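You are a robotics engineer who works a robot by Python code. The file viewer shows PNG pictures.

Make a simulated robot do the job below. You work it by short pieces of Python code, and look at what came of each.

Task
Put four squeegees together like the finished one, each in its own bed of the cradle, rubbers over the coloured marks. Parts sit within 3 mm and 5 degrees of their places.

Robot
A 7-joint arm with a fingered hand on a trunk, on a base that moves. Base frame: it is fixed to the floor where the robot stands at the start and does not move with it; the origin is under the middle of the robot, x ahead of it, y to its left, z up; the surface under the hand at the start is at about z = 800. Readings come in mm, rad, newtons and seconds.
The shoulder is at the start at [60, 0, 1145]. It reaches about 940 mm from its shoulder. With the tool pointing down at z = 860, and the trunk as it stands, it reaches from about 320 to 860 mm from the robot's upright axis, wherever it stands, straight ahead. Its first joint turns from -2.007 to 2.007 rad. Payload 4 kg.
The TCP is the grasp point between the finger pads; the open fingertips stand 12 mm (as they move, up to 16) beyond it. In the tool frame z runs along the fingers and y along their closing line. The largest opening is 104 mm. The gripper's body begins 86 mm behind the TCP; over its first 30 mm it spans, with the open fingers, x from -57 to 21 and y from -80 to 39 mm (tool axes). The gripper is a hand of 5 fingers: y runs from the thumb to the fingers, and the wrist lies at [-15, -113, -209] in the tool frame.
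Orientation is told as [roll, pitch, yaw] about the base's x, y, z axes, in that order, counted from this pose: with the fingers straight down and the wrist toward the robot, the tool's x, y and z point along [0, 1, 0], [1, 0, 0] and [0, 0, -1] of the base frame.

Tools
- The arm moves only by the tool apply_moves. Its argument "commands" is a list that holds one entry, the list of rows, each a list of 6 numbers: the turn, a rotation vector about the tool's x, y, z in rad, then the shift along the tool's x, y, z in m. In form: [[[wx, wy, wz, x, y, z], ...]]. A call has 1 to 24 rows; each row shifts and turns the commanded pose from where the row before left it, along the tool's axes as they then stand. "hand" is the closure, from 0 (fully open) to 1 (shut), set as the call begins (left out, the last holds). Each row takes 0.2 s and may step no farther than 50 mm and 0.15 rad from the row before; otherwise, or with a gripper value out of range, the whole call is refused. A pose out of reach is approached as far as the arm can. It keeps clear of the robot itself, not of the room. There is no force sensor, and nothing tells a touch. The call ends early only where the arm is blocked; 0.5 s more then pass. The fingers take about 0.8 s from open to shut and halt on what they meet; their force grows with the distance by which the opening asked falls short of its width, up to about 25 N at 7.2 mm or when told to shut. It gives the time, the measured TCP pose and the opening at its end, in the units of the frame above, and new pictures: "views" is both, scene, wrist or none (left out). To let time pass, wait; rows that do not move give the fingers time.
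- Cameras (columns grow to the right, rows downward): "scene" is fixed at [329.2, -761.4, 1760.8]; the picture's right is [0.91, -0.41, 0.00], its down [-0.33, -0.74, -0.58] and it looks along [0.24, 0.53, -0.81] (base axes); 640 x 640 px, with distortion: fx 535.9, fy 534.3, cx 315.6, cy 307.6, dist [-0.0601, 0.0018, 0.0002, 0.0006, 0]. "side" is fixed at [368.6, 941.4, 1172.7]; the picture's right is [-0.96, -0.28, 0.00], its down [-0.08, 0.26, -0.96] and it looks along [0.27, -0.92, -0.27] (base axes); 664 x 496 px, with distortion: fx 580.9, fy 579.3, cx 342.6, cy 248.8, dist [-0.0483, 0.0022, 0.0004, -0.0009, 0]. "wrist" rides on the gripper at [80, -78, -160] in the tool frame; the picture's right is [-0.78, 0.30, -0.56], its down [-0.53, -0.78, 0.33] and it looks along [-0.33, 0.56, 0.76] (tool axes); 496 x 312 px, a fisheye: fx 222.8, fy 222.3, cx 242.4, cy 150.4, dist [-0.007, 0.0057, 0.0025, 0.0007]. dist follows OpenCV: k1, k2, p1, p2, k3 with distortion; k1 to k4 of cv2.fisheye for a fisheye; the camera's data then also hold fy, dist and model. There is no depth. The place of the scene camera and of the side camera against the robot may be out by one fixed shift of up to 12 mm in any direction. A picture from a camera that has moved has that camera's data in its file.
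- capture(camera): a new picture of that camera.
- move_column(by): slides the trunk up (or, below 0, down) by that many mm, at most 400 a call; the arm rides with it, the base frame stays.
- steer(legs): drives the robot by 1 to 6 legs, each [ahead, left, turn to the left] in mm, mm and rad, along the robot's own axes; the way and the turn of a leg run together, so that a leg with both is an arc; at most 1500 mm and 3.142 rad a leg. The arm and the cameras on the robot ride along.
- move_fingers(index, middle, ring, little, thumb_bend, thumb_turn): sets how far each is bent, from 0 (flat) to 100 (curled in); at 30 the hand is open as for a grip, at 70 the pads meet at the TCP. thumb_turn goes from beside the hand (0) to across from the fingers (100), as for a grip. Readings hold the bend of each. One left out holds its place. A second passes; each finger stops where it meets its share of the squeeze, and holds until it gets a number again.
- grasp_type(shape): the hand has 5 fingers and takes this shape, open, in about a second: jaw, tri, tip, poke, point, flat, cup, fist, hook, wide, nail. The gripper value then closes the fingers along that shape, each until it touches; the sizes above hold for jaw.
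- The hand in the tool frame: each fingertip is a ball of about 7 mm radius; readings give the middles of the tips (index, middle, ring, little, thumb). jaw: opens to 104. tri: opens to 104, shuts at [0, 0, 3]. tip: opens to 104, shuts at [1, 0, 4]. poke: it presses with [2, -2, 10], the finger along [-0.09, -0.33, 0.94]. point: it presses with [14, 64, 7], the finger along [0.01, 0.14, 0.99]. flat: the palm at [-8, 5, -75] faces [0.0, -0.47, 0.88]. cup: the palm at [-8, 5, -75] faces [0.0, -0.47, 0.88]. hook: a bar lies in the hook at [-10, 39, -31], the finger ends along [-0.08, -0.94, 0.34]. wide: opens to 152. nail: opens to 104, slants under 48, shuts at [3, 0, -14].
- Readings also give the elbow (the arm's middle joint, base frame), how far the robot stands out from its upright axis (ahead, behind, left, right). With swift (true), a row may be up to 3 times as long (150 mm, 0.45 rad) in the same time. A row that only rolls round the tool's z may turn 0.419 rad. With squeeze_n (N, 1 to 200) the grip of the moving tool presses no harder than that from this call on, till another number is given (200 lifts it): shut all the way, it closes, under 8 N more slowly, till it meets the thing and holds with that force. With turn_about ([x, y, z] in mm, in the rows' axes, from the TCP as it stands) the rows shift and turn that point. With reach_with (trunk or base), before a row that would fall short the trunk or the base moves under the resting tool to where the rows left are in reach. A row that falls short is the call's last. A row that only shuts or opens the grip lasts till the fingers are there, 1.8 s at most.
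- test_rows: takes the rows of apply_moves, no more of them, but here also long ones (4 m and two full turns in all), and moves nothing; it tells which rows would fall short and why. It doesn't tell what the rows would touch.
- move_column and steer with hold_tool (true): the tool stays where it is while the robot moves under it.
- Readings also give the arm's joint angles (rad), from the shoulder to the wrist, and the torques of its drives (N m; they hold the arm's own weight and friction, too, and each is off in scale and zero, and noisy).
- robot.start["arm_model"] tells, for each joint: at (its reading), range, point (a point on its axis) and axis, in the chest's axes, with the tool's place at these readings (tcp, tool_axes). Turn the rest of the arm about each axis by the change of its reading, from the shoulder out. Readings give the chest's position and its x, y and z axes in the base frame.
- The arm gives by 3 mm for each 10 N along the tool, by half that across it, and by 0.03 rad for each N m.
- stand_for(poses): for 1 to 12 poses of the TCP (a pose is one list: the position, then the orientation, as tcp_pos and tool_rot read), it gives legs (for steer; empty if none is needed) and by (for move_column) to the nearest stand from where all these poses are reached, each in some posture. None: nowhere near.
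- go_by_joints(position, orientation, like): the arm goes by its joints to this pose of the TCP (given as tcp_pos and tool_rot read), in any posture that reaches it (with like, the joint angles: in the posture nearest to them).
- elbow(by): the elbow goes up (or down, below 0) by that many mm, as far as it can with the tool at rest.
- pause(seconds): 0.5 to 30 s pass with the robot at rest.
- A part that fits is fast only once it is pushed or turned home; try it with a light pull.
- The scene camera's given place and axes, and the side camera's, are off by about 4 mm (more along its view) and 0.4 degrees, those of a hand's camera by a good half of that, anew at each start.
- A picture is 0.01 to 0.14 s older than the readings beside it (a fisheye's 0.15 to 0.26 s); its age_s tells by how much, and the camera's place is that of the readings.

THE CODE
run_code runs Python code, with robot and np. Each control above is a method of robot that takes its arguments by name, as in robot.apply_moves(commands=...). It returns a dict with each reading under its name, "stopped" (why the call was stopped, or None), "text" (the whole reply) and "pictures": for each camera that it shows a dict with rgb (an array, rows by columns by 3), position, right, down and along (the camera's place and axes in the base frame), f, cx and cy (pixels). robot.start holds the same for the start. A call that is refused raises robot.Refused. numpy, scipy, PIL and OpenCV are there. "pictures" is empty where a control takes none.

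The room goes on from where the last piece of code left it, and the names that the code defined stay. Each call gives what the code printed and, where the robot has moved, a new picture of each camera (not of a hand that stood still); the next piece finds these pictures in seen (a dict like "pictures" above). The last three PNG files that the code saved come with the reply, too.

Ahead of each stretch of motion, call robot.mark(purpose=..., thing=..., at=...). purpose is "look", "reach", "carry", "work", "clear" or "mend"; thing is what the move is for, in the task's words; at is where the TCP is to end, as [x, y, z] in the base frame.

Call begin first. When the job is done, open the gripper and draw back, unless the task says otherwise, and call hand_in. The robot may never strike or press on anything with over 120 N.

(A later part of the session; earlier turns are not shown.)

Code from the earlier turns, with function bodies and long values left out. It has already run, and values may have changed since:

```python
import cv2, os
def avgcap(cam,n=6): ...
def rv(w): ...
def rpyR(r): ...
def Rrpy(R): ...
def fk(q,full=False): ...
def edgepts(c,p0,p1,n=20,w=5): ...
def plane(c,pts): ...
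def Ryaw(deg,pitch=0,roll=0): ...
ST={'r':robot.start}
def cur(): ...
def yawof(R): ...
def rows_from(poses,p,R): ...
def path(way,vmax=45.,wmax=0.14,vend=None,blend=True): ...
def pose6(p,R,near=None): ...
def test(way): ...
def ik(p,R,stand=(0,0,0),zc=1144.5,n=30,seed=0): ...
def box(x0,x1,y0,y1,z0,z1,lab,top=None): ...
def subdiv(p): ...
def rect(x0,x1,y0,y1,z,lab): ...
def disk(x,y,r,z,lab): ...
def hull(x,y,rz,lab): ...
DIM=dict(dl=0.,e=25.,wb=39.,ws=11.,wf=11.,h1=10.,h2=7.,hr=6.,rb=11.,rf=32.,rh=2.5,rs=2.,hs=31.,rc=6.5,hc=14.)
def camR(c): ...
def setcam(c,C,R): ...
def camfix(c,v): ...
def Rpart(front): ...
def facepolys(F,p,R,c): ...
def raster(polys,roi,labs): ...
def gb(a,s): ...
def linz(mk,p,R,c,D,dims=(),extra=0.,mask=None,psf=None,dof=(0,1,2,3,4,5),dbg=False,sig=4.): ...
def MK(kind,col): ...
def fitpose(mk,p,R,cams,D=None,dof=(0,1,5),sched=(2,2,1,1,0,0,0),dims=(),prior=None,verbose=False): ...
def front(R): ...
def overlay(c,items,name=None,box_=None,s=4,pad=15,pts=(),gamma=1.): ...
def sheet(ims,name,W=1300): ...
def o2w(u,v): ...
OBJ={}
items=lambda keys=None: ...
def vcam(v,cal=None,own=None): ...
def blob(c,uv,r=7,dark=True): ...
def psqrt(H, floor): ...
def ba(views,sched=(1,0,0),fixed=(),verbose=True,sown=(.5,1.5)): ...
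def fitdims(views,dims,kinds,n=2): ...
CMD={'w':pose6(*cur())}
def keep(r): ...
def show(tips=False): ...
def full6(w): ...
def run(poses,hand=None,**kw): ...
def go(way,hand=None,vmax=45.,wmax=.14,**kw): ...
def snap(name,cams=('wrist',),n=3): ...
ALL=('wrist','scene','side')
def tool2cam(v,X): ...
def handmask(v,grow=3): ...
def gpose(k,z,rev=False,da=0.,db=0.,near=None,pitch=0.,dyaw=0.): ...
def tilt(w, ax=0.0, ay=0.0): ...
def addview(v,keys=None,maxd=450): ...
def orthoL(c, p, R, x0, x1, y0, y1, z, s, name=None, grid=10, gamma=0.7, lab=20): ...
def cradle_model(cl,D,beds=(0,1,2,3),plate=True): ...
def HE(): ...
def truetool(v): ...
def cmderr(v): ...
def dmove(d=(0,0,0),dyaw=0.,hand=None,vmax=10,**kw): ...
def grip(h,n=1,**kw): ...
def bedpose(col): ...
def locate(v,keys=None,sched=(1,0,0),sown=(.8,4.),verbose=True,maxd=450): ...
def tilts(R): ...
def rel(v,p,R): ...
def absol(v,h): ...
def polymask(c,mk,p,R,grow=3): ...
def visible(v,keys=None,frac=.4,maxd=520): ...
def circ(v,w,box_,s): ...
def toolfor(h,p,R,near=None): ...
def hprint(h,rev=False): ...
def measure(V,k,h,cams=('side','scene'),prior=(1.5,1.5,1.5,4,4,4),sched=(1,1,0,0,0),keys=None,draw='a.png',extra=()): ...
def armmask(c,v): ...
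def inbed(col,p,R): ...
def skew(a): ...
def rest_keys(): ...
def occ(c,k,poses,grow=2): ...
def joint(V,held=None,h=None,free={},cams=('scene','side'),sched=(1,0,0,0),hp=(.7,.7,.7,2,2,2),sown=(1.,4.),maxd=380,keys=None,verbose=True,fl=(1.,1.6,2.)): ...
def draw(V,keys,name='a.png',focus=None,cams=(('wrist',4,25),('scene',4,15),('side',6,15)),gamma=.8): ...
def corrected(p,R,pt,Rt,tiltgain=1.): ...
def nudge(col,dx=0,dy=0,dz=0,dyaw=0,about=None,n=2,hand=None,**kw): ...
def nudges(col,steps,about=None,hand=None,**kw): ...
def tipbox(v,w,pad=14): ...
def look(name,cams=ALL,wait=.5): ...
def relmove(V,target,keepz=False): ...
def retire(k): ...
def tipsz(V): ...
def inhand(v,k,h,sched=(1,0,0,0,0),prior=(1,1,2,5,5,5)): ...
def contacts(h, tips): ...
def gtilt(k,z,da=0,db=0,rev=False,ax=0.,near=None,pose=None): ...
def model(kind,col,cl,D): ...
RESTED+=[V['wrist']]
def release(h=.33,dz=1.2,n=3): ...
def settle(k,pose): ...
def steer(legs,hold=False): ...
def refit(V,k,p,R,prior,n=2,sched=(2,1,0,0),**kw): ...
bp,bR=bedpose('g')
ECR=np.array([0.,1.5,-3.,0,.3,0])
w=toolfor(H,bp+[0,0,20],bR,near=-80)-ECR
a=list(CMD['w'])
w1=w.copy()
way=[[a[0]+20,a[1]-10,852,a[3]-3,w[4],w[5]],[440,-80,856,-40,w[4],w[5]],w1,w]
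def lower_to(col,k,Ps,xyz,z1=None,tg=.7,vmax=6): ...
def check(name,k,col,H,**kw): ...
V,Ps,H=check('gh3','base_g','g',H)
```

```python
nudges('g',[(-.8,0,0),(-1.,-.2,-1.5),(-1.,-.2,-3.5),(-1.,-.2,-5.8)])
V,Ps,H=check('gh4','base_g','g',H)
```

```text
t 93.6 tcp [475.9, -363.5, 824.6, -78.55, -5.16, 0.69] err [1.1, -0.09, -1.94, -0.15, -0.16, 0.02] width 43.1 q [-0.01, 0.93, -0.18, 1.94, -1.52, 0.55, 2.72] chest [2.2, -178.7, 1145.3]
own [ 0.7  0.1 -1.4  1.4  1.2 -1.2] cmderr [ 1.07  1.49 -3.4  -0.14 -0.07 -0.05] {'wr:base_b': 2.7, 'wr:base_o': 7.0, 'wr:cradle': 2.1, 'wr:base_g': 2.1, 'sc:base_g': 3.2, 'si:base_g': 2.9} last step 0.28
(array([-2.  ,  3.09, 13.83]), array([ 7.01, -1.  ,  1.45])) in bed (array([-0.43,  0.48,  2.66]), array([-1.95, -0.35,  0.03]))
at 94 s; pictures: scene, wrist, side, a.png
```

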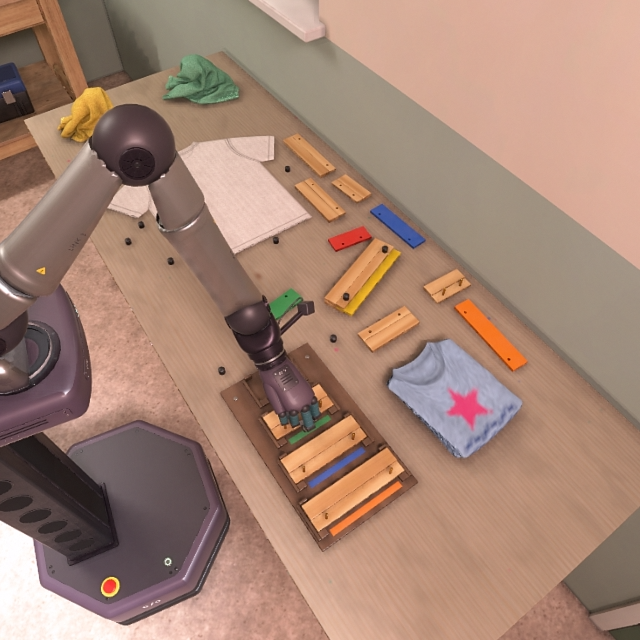

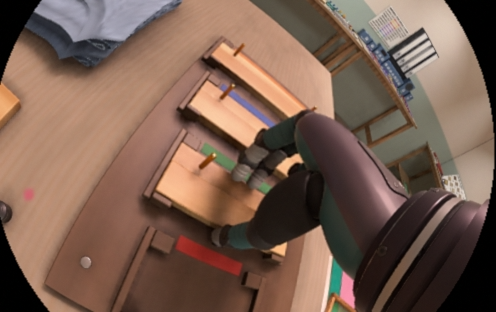

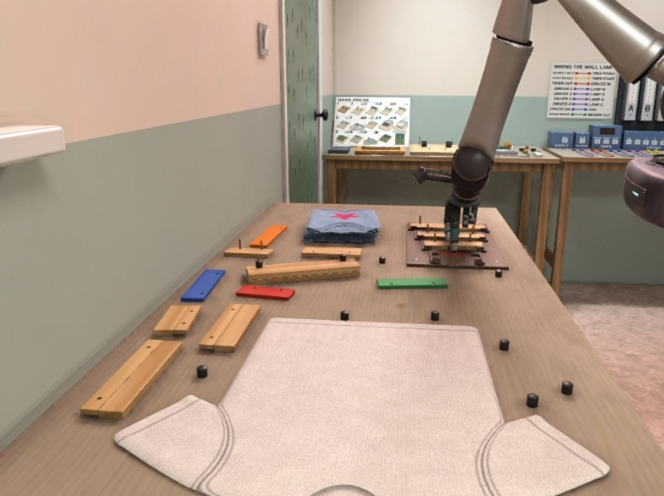

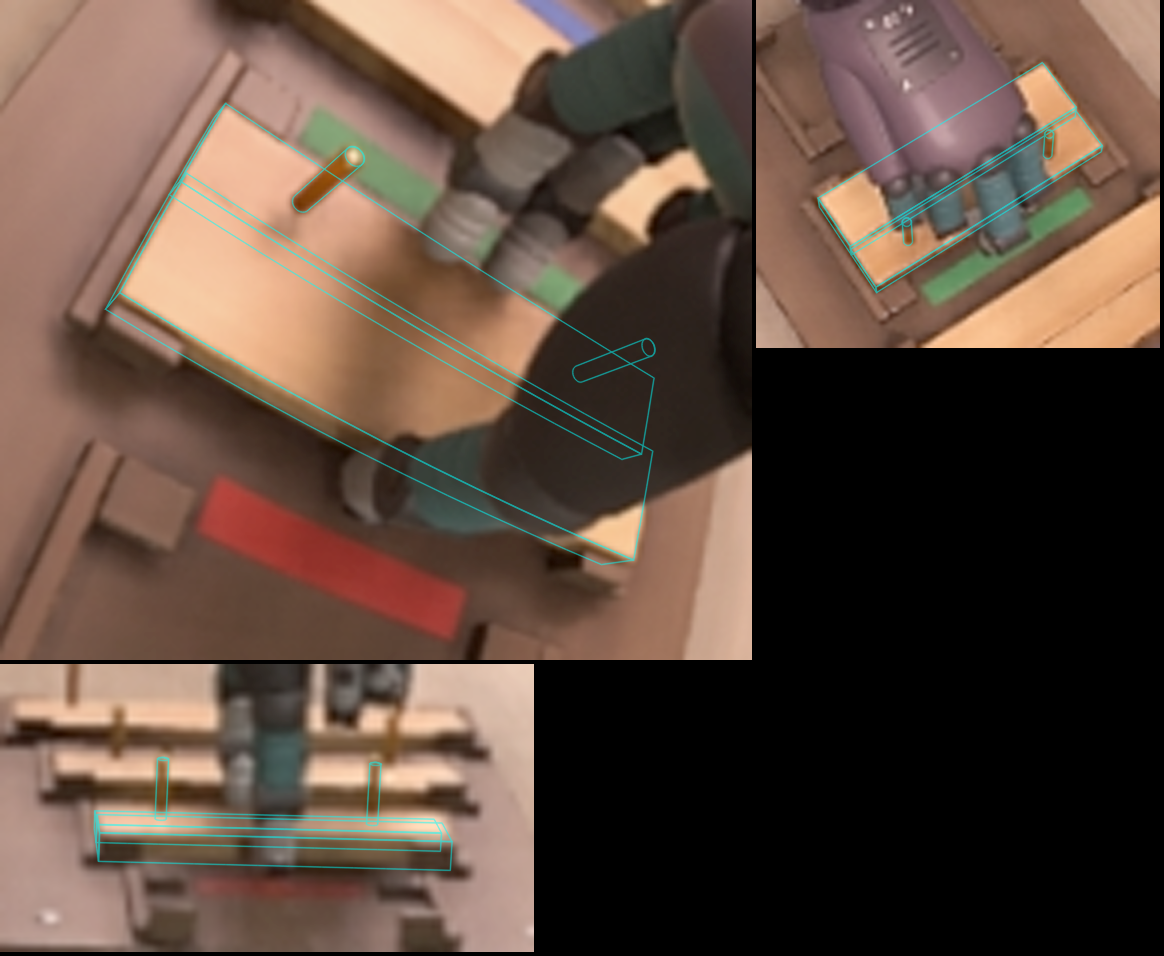

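```python
robot.mark(purpose='clear',thing='base half of the green squeegee',at=[480,-330,880])
keep(robot.move_fingers(index=57,middle=57,thumb_bend=30));show(True)
w=CMD['w'];go([[w[0],w[1],w[2]+34]+w[3:],[w[0]+8,w[1]+60,880,w[3]+2,0,0]],vmax=30)
o=OBJ['base_g'];o.update(held=False,dz=DIM['pt']);o['p'],o['R']=bedpose('g')
robot.mark(purpose='reach',thing='green rubber',at=[float(x) for x in gpose('rub_g',8)[:3]])
keep(robot.grasp_type(shape='nail'));show(True)
VA=snap('a3',ALL);RESTED.append(VA['wrist'])
Ps=joint(VA,free={'base_g':[1,1,1,1,1,1]});print(inbed('g',*Ps['base_g']));settle('base_g',Ps['base_g']);draw(VA,['base_g'],'b.png')
g=gpose('rub_g',28);go([[g[0]-4,g[1]-30,860,g[3]],g],hand=1-52/104)
V=look('rg');show(True)
Ps=joint(V,free={'rub_g':[2,2,.05,.05,.05,2]},sown=(1.5,5));print(Ps['rub_g'][0]-OBJ['rub_g']['p'],tipsz(V))
sheet([circ(V['side'],V['wrist'],tipbox(V['side'],V['wrist'],22),9),circ(V['scene'],V['wrist'],tipbox(V['scene'],V['wrist'],22),8),circ(V['wrist'],V['wrist'],(130,90,330,290),4)],'a.png',W=1500)
```

```text
t 94.7 tcp [476.0, -363.5, 824.8, -78.55, -5.16, 0.69] err [1.2, -0.09, -1.74, -0.15, -0.16, 0.02] width 68.7 q [-0.01, 0.92, -0.18, 1.94, -1.52, 0.55, 2.72] chest [2.2, -178.7, 1145.3]
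  bend [56.0, 56.0, 95.0, 96.0, 31.0, 100.0] tips [[5.7, 25.1, 3.6], [-10.8, 24.3, 3.6], [-25.2, -6.4, -54.9], [-36.1, -7.7, -61.2], [-4.7, -58.0, 2.3]] tau [-1.05, -15.52, -2.9, -4.13, -0.35, 0.75, -0.32]
t 97.1 tcp [483.5, -302.0, 878.8, -76.72, 0.29, 0.11] err [0.7, 1.41, -1.2, -0.32, 0.29, 0.11] width 92.9 q [-0.0, 0.73, -0.05, 1.97, -1.22, 0.62, 2.39] chest [2.1, -178.5, 1145.3]
  bend [31.0, 91.0, 95.0, 96.0, 34.0, 97.0] tips [[-0.2, 58.1, 2.3], [-9.3, -4.0, -43.2], [-25.2, -6.4, -54.9], [-36.1, -7.7, -61.2], [-0.1, -59.9, 2.1]] tau [-0.97, -14.43, -1.97, -5.41, -0.5, 0.49, -0.31]
own [ 0.5  0.2 -0.9  3.8 -3.5 -2.4] cmderr [ 0.32  2.32 -2.94 -0.33  0.34  0.2 ] {'wr:top_g': 6.4, 'wr:base_b': 3.8, 'wr:base_g': 1.6, 'wr:cap_6': 5.9, 'wr:cradle': 2.7, 'sc:base_g': 1.2, 'si:base_g': 2.5} last step 0.54
(array([-0.17,  1.62,  0.18]), array([ 0.17,  0.46, -0.24]))
t 100.1 tcp [526.3, -102.0, 826.1, -70.82, 0.17, -0.11] err [1.75, 0.57, -2.26, -0.14, 0.17, -0.11] width 52.8 q [-0.32, 0.96, 0.12, 1.7, -1.07, 0.87, 2.5] chest [0.9, -179.6, 1145.5]
  bend [56.0, 93.0, 95.0, 96.0, 38.0, 100.0] tips [[-0.7, 32.9, -11.1], [-9.0, -4.0, -46.7], [-25.2, -6.4, -54.9], [-36.4, -7.8, -62.0], [0.5, -33.2, -11.6]] tau [-1.13, -17.44, -1.13, -5.42, -0.52, 0.58, -0.34]
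own [-0.5 -0.1 -1.3 -8.3  4.  -2.3] cmderr [ 1.54  0.24 -2.79 -0.13 -0.14 -0.39] {'wr:top_g': 2.2, 'wr:rub_g': 1.5, 'wr:cap_6': 2.6, 'sc:rub_g': 1.8, 'si:rub_g': 2.1} last step 0.04
[-0.08999501  0.33341676  0.00366787] [36.4 72.  36.7]
at 100 s; pictures: scene, wrist, side, b.png, a.png
```

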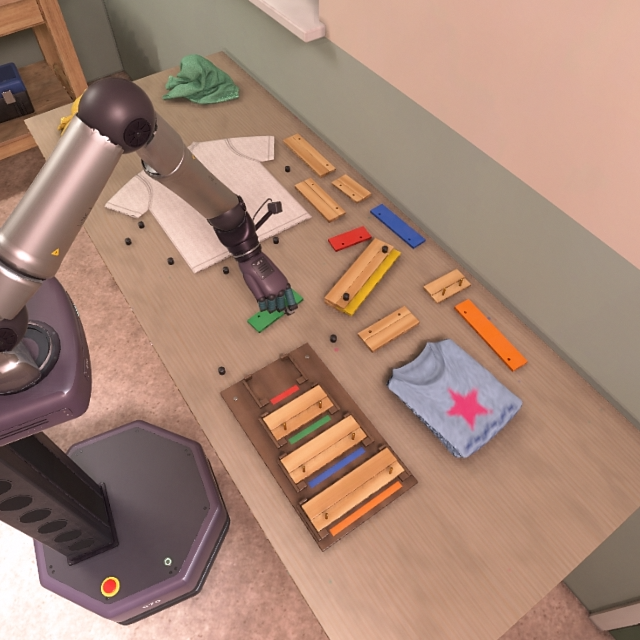

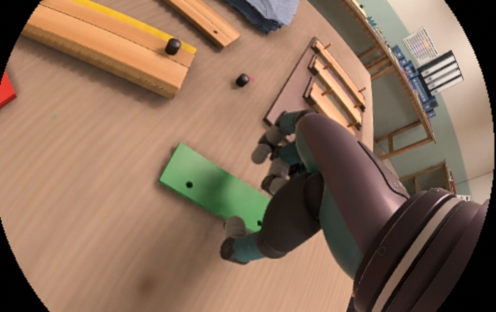

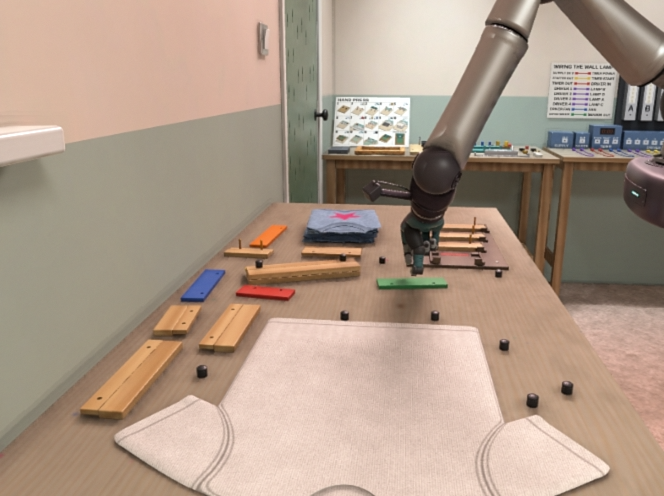

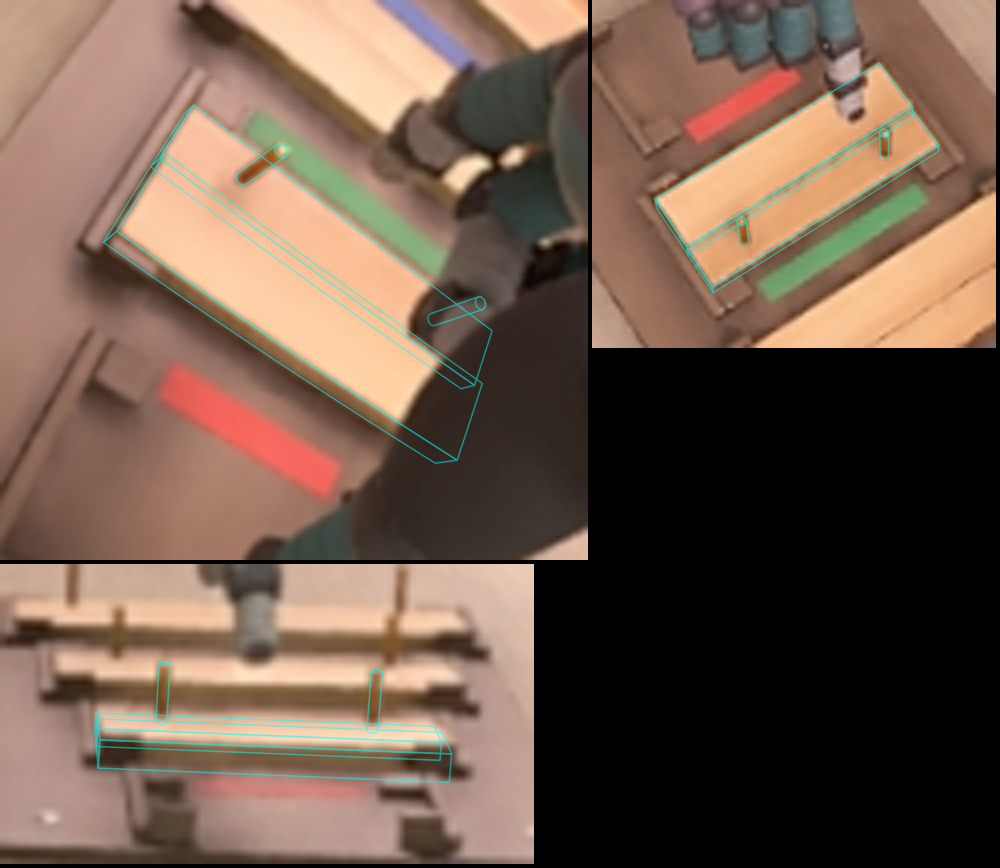

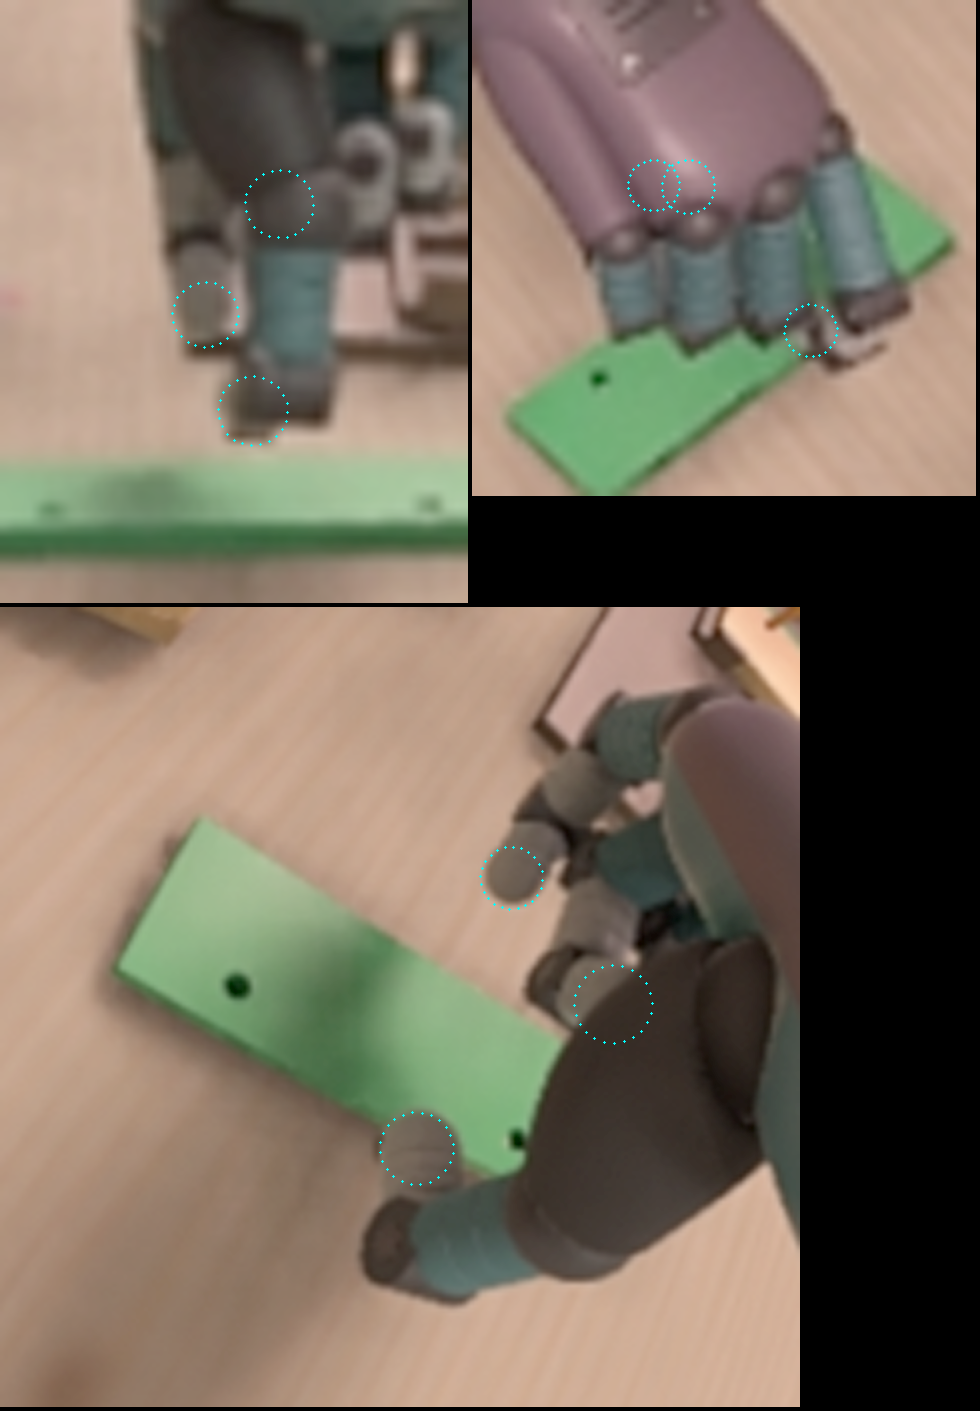

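```python
RESTED.append(V['wrist']);settle('rub_g',Ps['rub_g'])
w=relmove(V,gpose('rub_g',-1.));w1=w.copy();w1[2]+=14
go([w1,w],hand=1-47.5/104,vmax=12)
V=look('rg2');show(True)
Ps=joint(V,free={'rub_g':[2,2,.05,.05,.05,2]},sown=(1.5,5));print(Ps['rub_g'][0]-OBJ['rub_g']['p'],tipsz(V),contacts(rel(V['wrist'],*Ps['rub_g']),V['wrist']['tips']))
sheet([circ(V['side'],V['wrist'],tipbox(V['side'],V['wrist'],22),9),circ(V['scene'],V['wrist'],tipbox(V['scene'],V['wrist'],22),8),circ(V['wrist'],V['wrist'],(130,90,330,290),4)],'a.png',W=1900)
```

```text
t 101.9 tcp [525.4, -102.2, 800.1, -70.82, 0.17, -0.11] err [2.48, 0.27, -2.05, -0.31, 0.03, -0.5] width 47.5 q [-0.33, 1.03, 0.11, 1.68, -1.1, 0.85, 2.54] chest [1.4, -179.2, 1144.5]
  bend [60.0, 93.0, 95.0, 96.0, 39.0, 100.0] tips [[0.4, 31.5, -14.4], [-9.0, -4.0, -46.7], [-25.4, -6.8, -54.5], [-35.6, -7.8, -61.6], [1.6, -31.2, -14.4]] tau [-1.04, -17.93, -1.05, -4.96, -0.5, 0.6, -0.33]
own [ 1.2 -0.7 -1.6 -5.4  3.9  0.1] cmderr [ 1.56  0.48 -3.1  -0.37 -0.25 -0.81] {'wr:top_g': 0.3, 'wr:rub_g': 0.8, 'wr:cap_6': 2.2, 'sc:rub_g': 0.5, 'si:rub_g': 2.4} last step 0.12
[ 0.13151998 -0.05402942  0.0053332 ] [13.1 45.4 13. ] [[-0.4, 41.4, 13.1], [8.6, 5.8, 45.4], [-1.8, -21.3, 13.0]]
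at 102 s; pictures: scene, wrist, side, a.png
```

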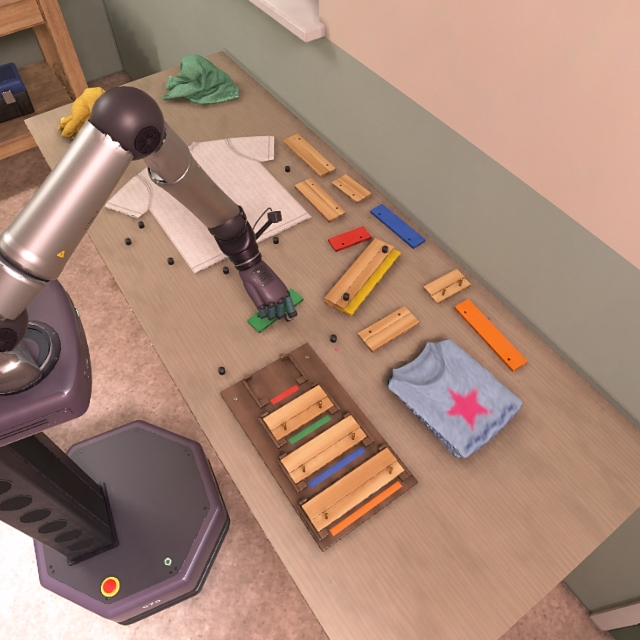

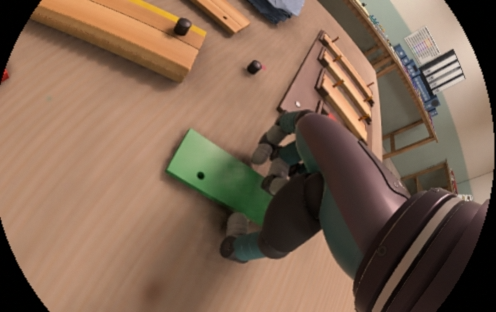

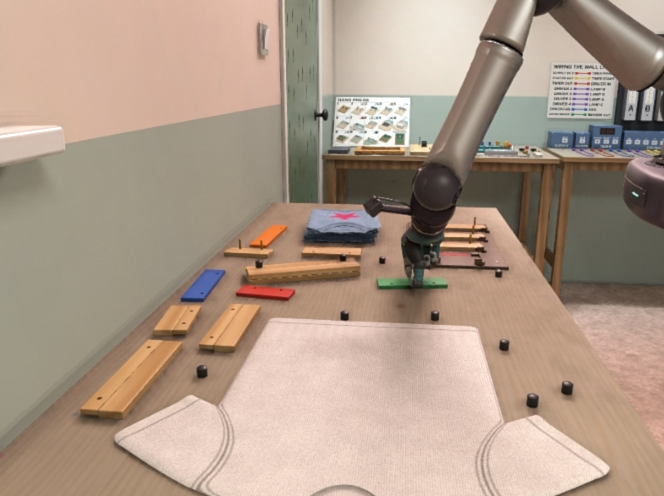

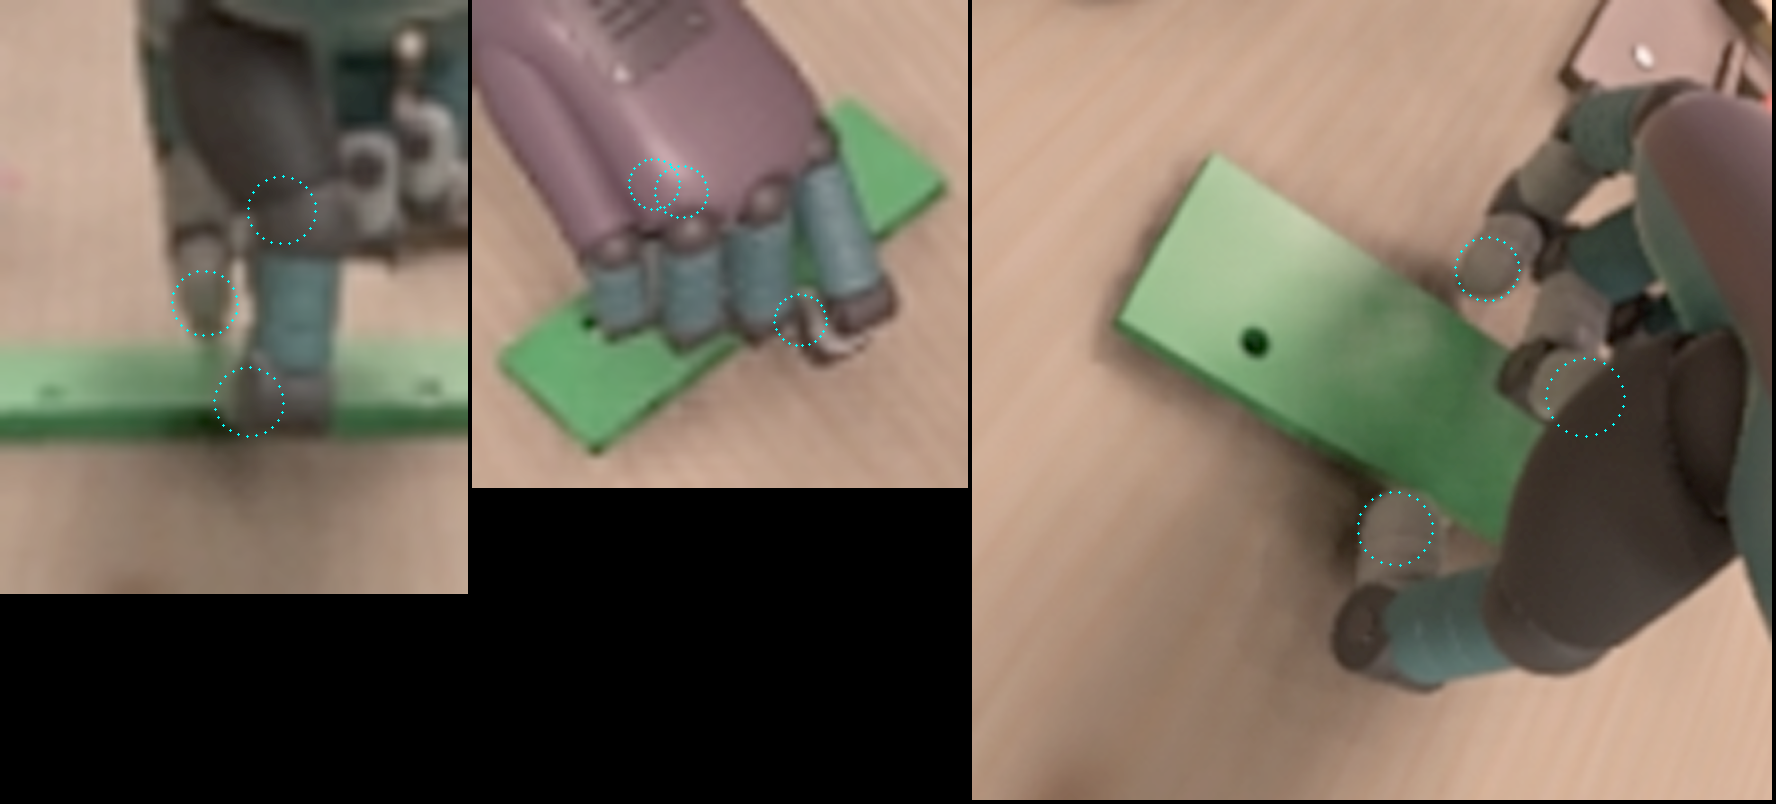

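```python
_hm0=handmask
def handmask(v,grow=3):
    m=_hm0(v,grow).astype(np.uint8);T=v['tips']
    if T[1][2]<-25:
        cv2.fillPoly(m,[np.array([(260,180),(268,172),(280,150),(300,150),(300,200),(270,197)])],1)
        if T[4][2]<-4:
            a=tool2cam(v,T[4]);b=tool2cam(v,T[4]+[-3,-21,-9]);I=lambda u:tuple(int(z) for z in np.round(u))
            cv2.line(m,I(a),I(b),1,25);cv2.line(m,I(b),(270,238),1,31)
    return m>0
RESTED.append(V['wrist'])
w=np.array(CMD['w']);w[:3]+=OBJ['rub_g']['R']@[1.1,0,-6.]
go([w],vmax=5);show(True)
grip(1,squeeze_n=5);show(True)
VG=look('rgg');show(True);o=OBJ['rub_g']
Ps=refit(VG,'rub_g',o['p'],o['R'],[3,3,1.5,3,3,4],n=2);H=rel(VG['wrist'],*Ps['rub_g']);print(hprint(H),tipsz(VG),contacts(H,VG['wrist']['tips']),tilts(Ps['rub_g'][1]),Ps['rub_g'][0]-o['p'])
draw(VG,['rub_g'],'b.png')
retire('rub_g');robot.mark(purpose='carry',thing='green rubber',at=[float(x) for x in bedpose('g')[0]+[0,0,8]])
dmove((0,0,20),vmax=8)
V=look('rgl',wait=.8);show(True);Ps=joint(V,'rub_g',H,hp=(1,2,3,8,8,4),sched=(2,2,1,1,0,0,0,0));H=rel(V['wrist'],*Ps['rub_g']);print(hprint(H),contacts(H,V['wrist']['tips']))
draw(V,['rub_g'])
```

```text
t 102.8 tcp [524.3, -100.5, 795.1, -70.82, 0.17, -0.11] err [2.42, 2.34, -1.05, -0.31, 0.03, -0.5] width 47.5 q [-0.33, 1.04, 0.1, 1.67, -1.1, 0.84, 2.55] chest [1.5, -179.2, 1144.5]
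  bend [60.0, 93.0, 95.0, 96.0, 39.0, 100.0] tips [[0.4, 31.5, -14.4], [-9.0, -4.0, -46.7], [-25.4, -6.8, -54.5], [-35.6, -7.8, -61.6], [1.6, -31.2, -14.4]] tau [-1.4, -17.21, -1.41, -5.33, -0.57, 0.49, -0.27]
t 104.0 tcp [524.2, -100.7, 795.4, -70.82, 0.17, -0.11] err [2.32, 2.14, -0.75, -0.31, 0.03, -0.5] width 36.4 q [-0.33, 1.04, 0.1, 1.67, -1.1, 0.84, 2.55] chest [1.3, -179.3, 1144.5]
  bend [68.0, 96.0, 98.0, 99.0, 45.0, 100.0] tips [[2.4, 24.5, -13.7], [-8.7, -2.5, -51.5], [-25.0, -7.1, -60.6], [-36.9, -7.1, -66.9], [1.0, -26.8, -15.0]] tau [-1.66, -17.85, -1.12, -4.87, -0.59, 0.34, -0.26]
t 104.5 tcp [524.2, -100.6, 795.5, -70.82, 0.17, -0.11] err [2.32, 2.24, -0.65, -0.31, 0.03, -0.5] width 35.8 q [-0.33, 1.04, 0.1, 1.67, -1.1, 0.84, 2.55] chest [1.3, -179.3, 1144.5]
  bend [68.0, 99.0, 100.0, 100.0, 46.0, 100.0] tips [[2.4, 24.5, -13.7], [-9.2, -2.0, -55.9], [-24.7, -6.7, -63.2], [-36.1, -6.0, -69.0], [1.0, -26.8, -15.0]] tau [-1.04, -17.61, -1.06, -5.43, -0.54, 0.38, -0.31]
own [ 0.5 -0.6 -0.7 -2.6  3.7 -1.6] cmderr [ 1.63  0.61 -1.37 -0.35  0.04 -0.73] {'wr:top_g': 0.6, 'wr:rub_g': 0.8, 'wr:cap_6': 0.9, 'sc:rub_g': 1.1, 'si:rub_g': 0.8} last step 0.22
(array([  0.84, -10.73,  -5.88]), array([ 0.06,  0.44, -0.38])) [ 8.  50.4  9.5] [[-1.4, 35.2, 7.8], [9.7, 8.6, 50.1], [-0.3, -16.1, 9.1]] [-0.1  -0.24] [-0.2349955   0.70646364  0.32308904]
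t 106.5 tcp [522.4, -101.0, 815.0, -70.82, 0.17, -0.11] err [0.52, 1.84, -1.15, -0.31, 0.03, -0.5] width 35.9 q [-0.33, 0.99, 0.11, 1.7, -1.08, 0.86, 2.52] chest [1.5, -179.2, 1144.5]
  bend [68.0, 100.0, 100.0, 100.0, 46.0, 100.0] tips [[2.4, 24.5, -13.7], [-8.9, -2.1, -57.3], [-25.1, -5.9, -63.5], [-37.0, -6.2, -68.5], [1.0, -26.8, -15.0]] tau [-1.0, -17.55, -1.32, -5.35, -0.52, 0.61, -0.32]
own [ 0.6  0.3 -0.4 -2.2  4.  -1.4] cmderr [ 0.96  1.54 -1.39 -0.35  0.02 -0.74] {'wr:top_g': 1.8, 'wr:cap_6': 1.9, 'wr:rub_g': 1.9, 'sc:rub_g': 1.6, 'si:rub_g': 2.6} last step 0.16
(array([  0.64, -10.38,  -4.14]), array([-2.16, -1.58, -0.51])) [[-1.2, 35.2, 8.3], [11.1, 10.2, 52.5], [-0.2, -16.0, 11.5]]
at 106 s; pictures: scene, wrist, side, b.png, a.png
```

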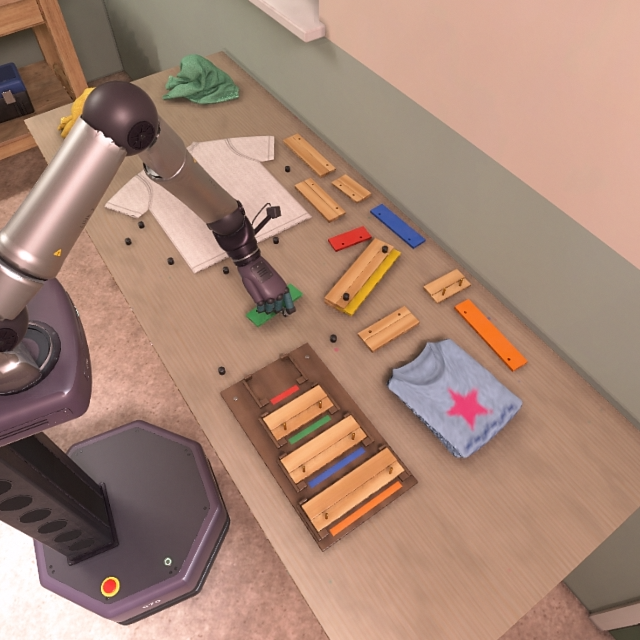

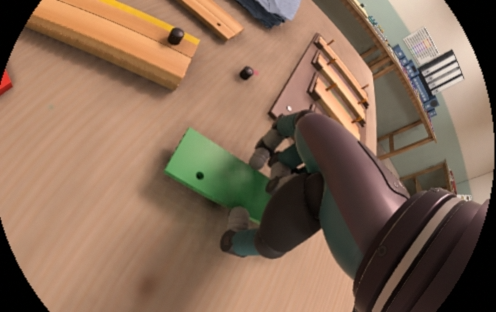

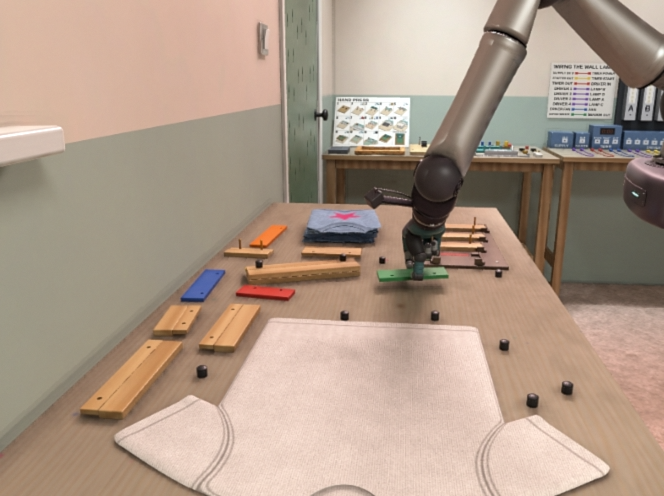

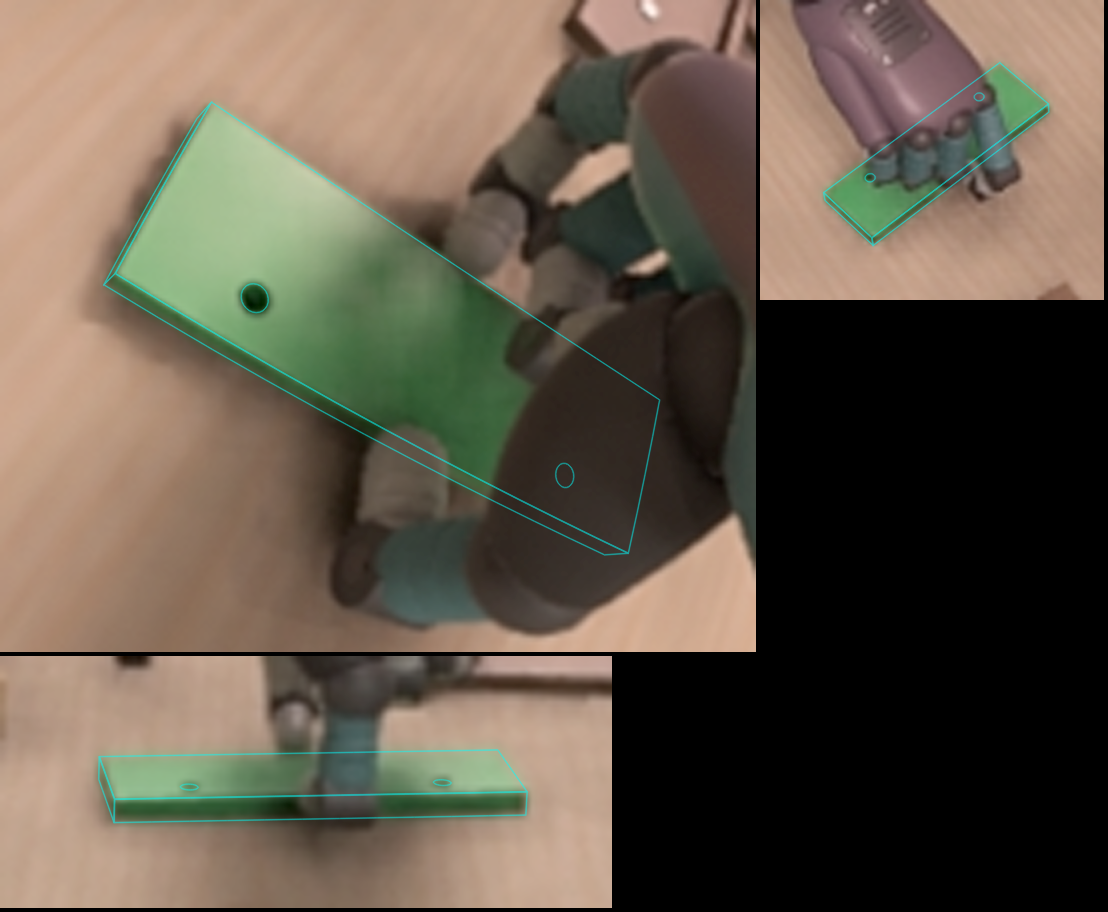

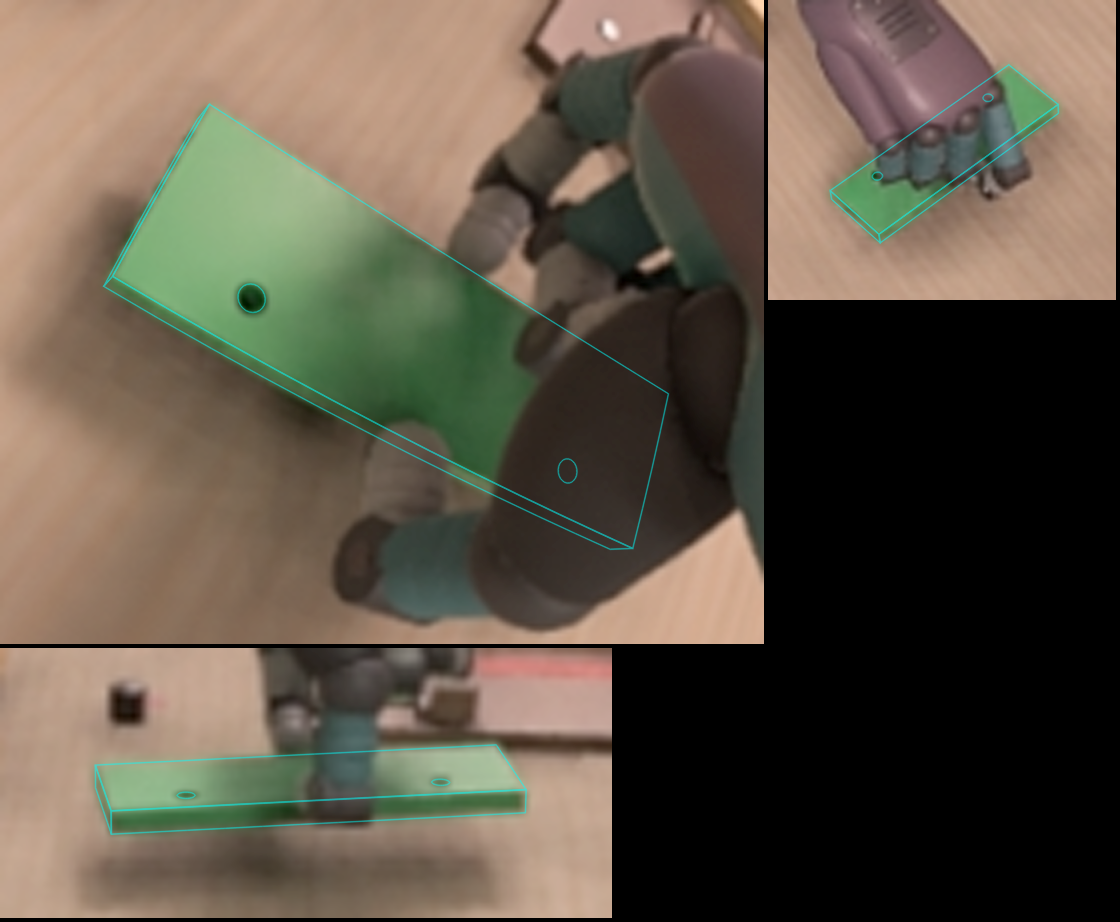

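```python
RESTED.append(V['wrist'])
V2_=look('rgl2',wait=1.2);show(True);Ps=joint(V2_,'rub_g',H,hp=(1,2,3,8,8,3),sched=(0,0,0,0));H=rel(V2_['wrist'],*Ps['rub_g']);print(hprint(H),contacts(H,V2_['wrist']['tips']))
sheet([overlay(vcam(u[c]),[],box_=b,s=s) for c,b,s in (('wrist',(150,115,300,265),4),('side',(370,240,460,295),7)) for u in (V,V2_)],'a.png',W=1400)
```

```text
t 107.7 tcp [522.4, -101.0, 815.0, -70.82, 0.17, -0.11] err [0.52, 1.84, -1.15, -0.31, 0.03, -0.5] width 35.9 q [-0.33, 0.99, 0.11, 1.7, -1.08, 0.86, 2.52] chest [1.5, -179.2, 1144.5]
  bend [68.0, 100.0, 100.0, 100.0, 46.0, 100.0] tips [[2.4, 24.5, -13.7], [-8.9, -2.1, -57.3], [-25.1, -5.9, -63.5], [-37.0, -6.2, -68.5], [1.0, -26.8, -15.0]] tau [-1.09, -17.61, -1.1, -5.38, -0.53, 0.63, -0.31]
own [ 0.4  0.2 -0.5 -1.9  2.4  0.1] cmderr [ 0.76  1.51 -1.46 -0.26  0.01 -0.65] {'wr:top_g': 2.4, 'wr:cap_6': 2.4, 'wr:rub_g': 1.6, 'sc:rub_g': 1.7, 'si:rub_g': 1.4} last step 0.15
(array([  0.71, -10.54,  -4.27]), array([-2.21, -1.73, -0.28])) [[-1.3, 35.4, 8.1], [11.2, 10.4, 52.3], [-0.0, -15.8, 11.3]]
at 108 s; pictures: scene, wrist, side, a.png
```

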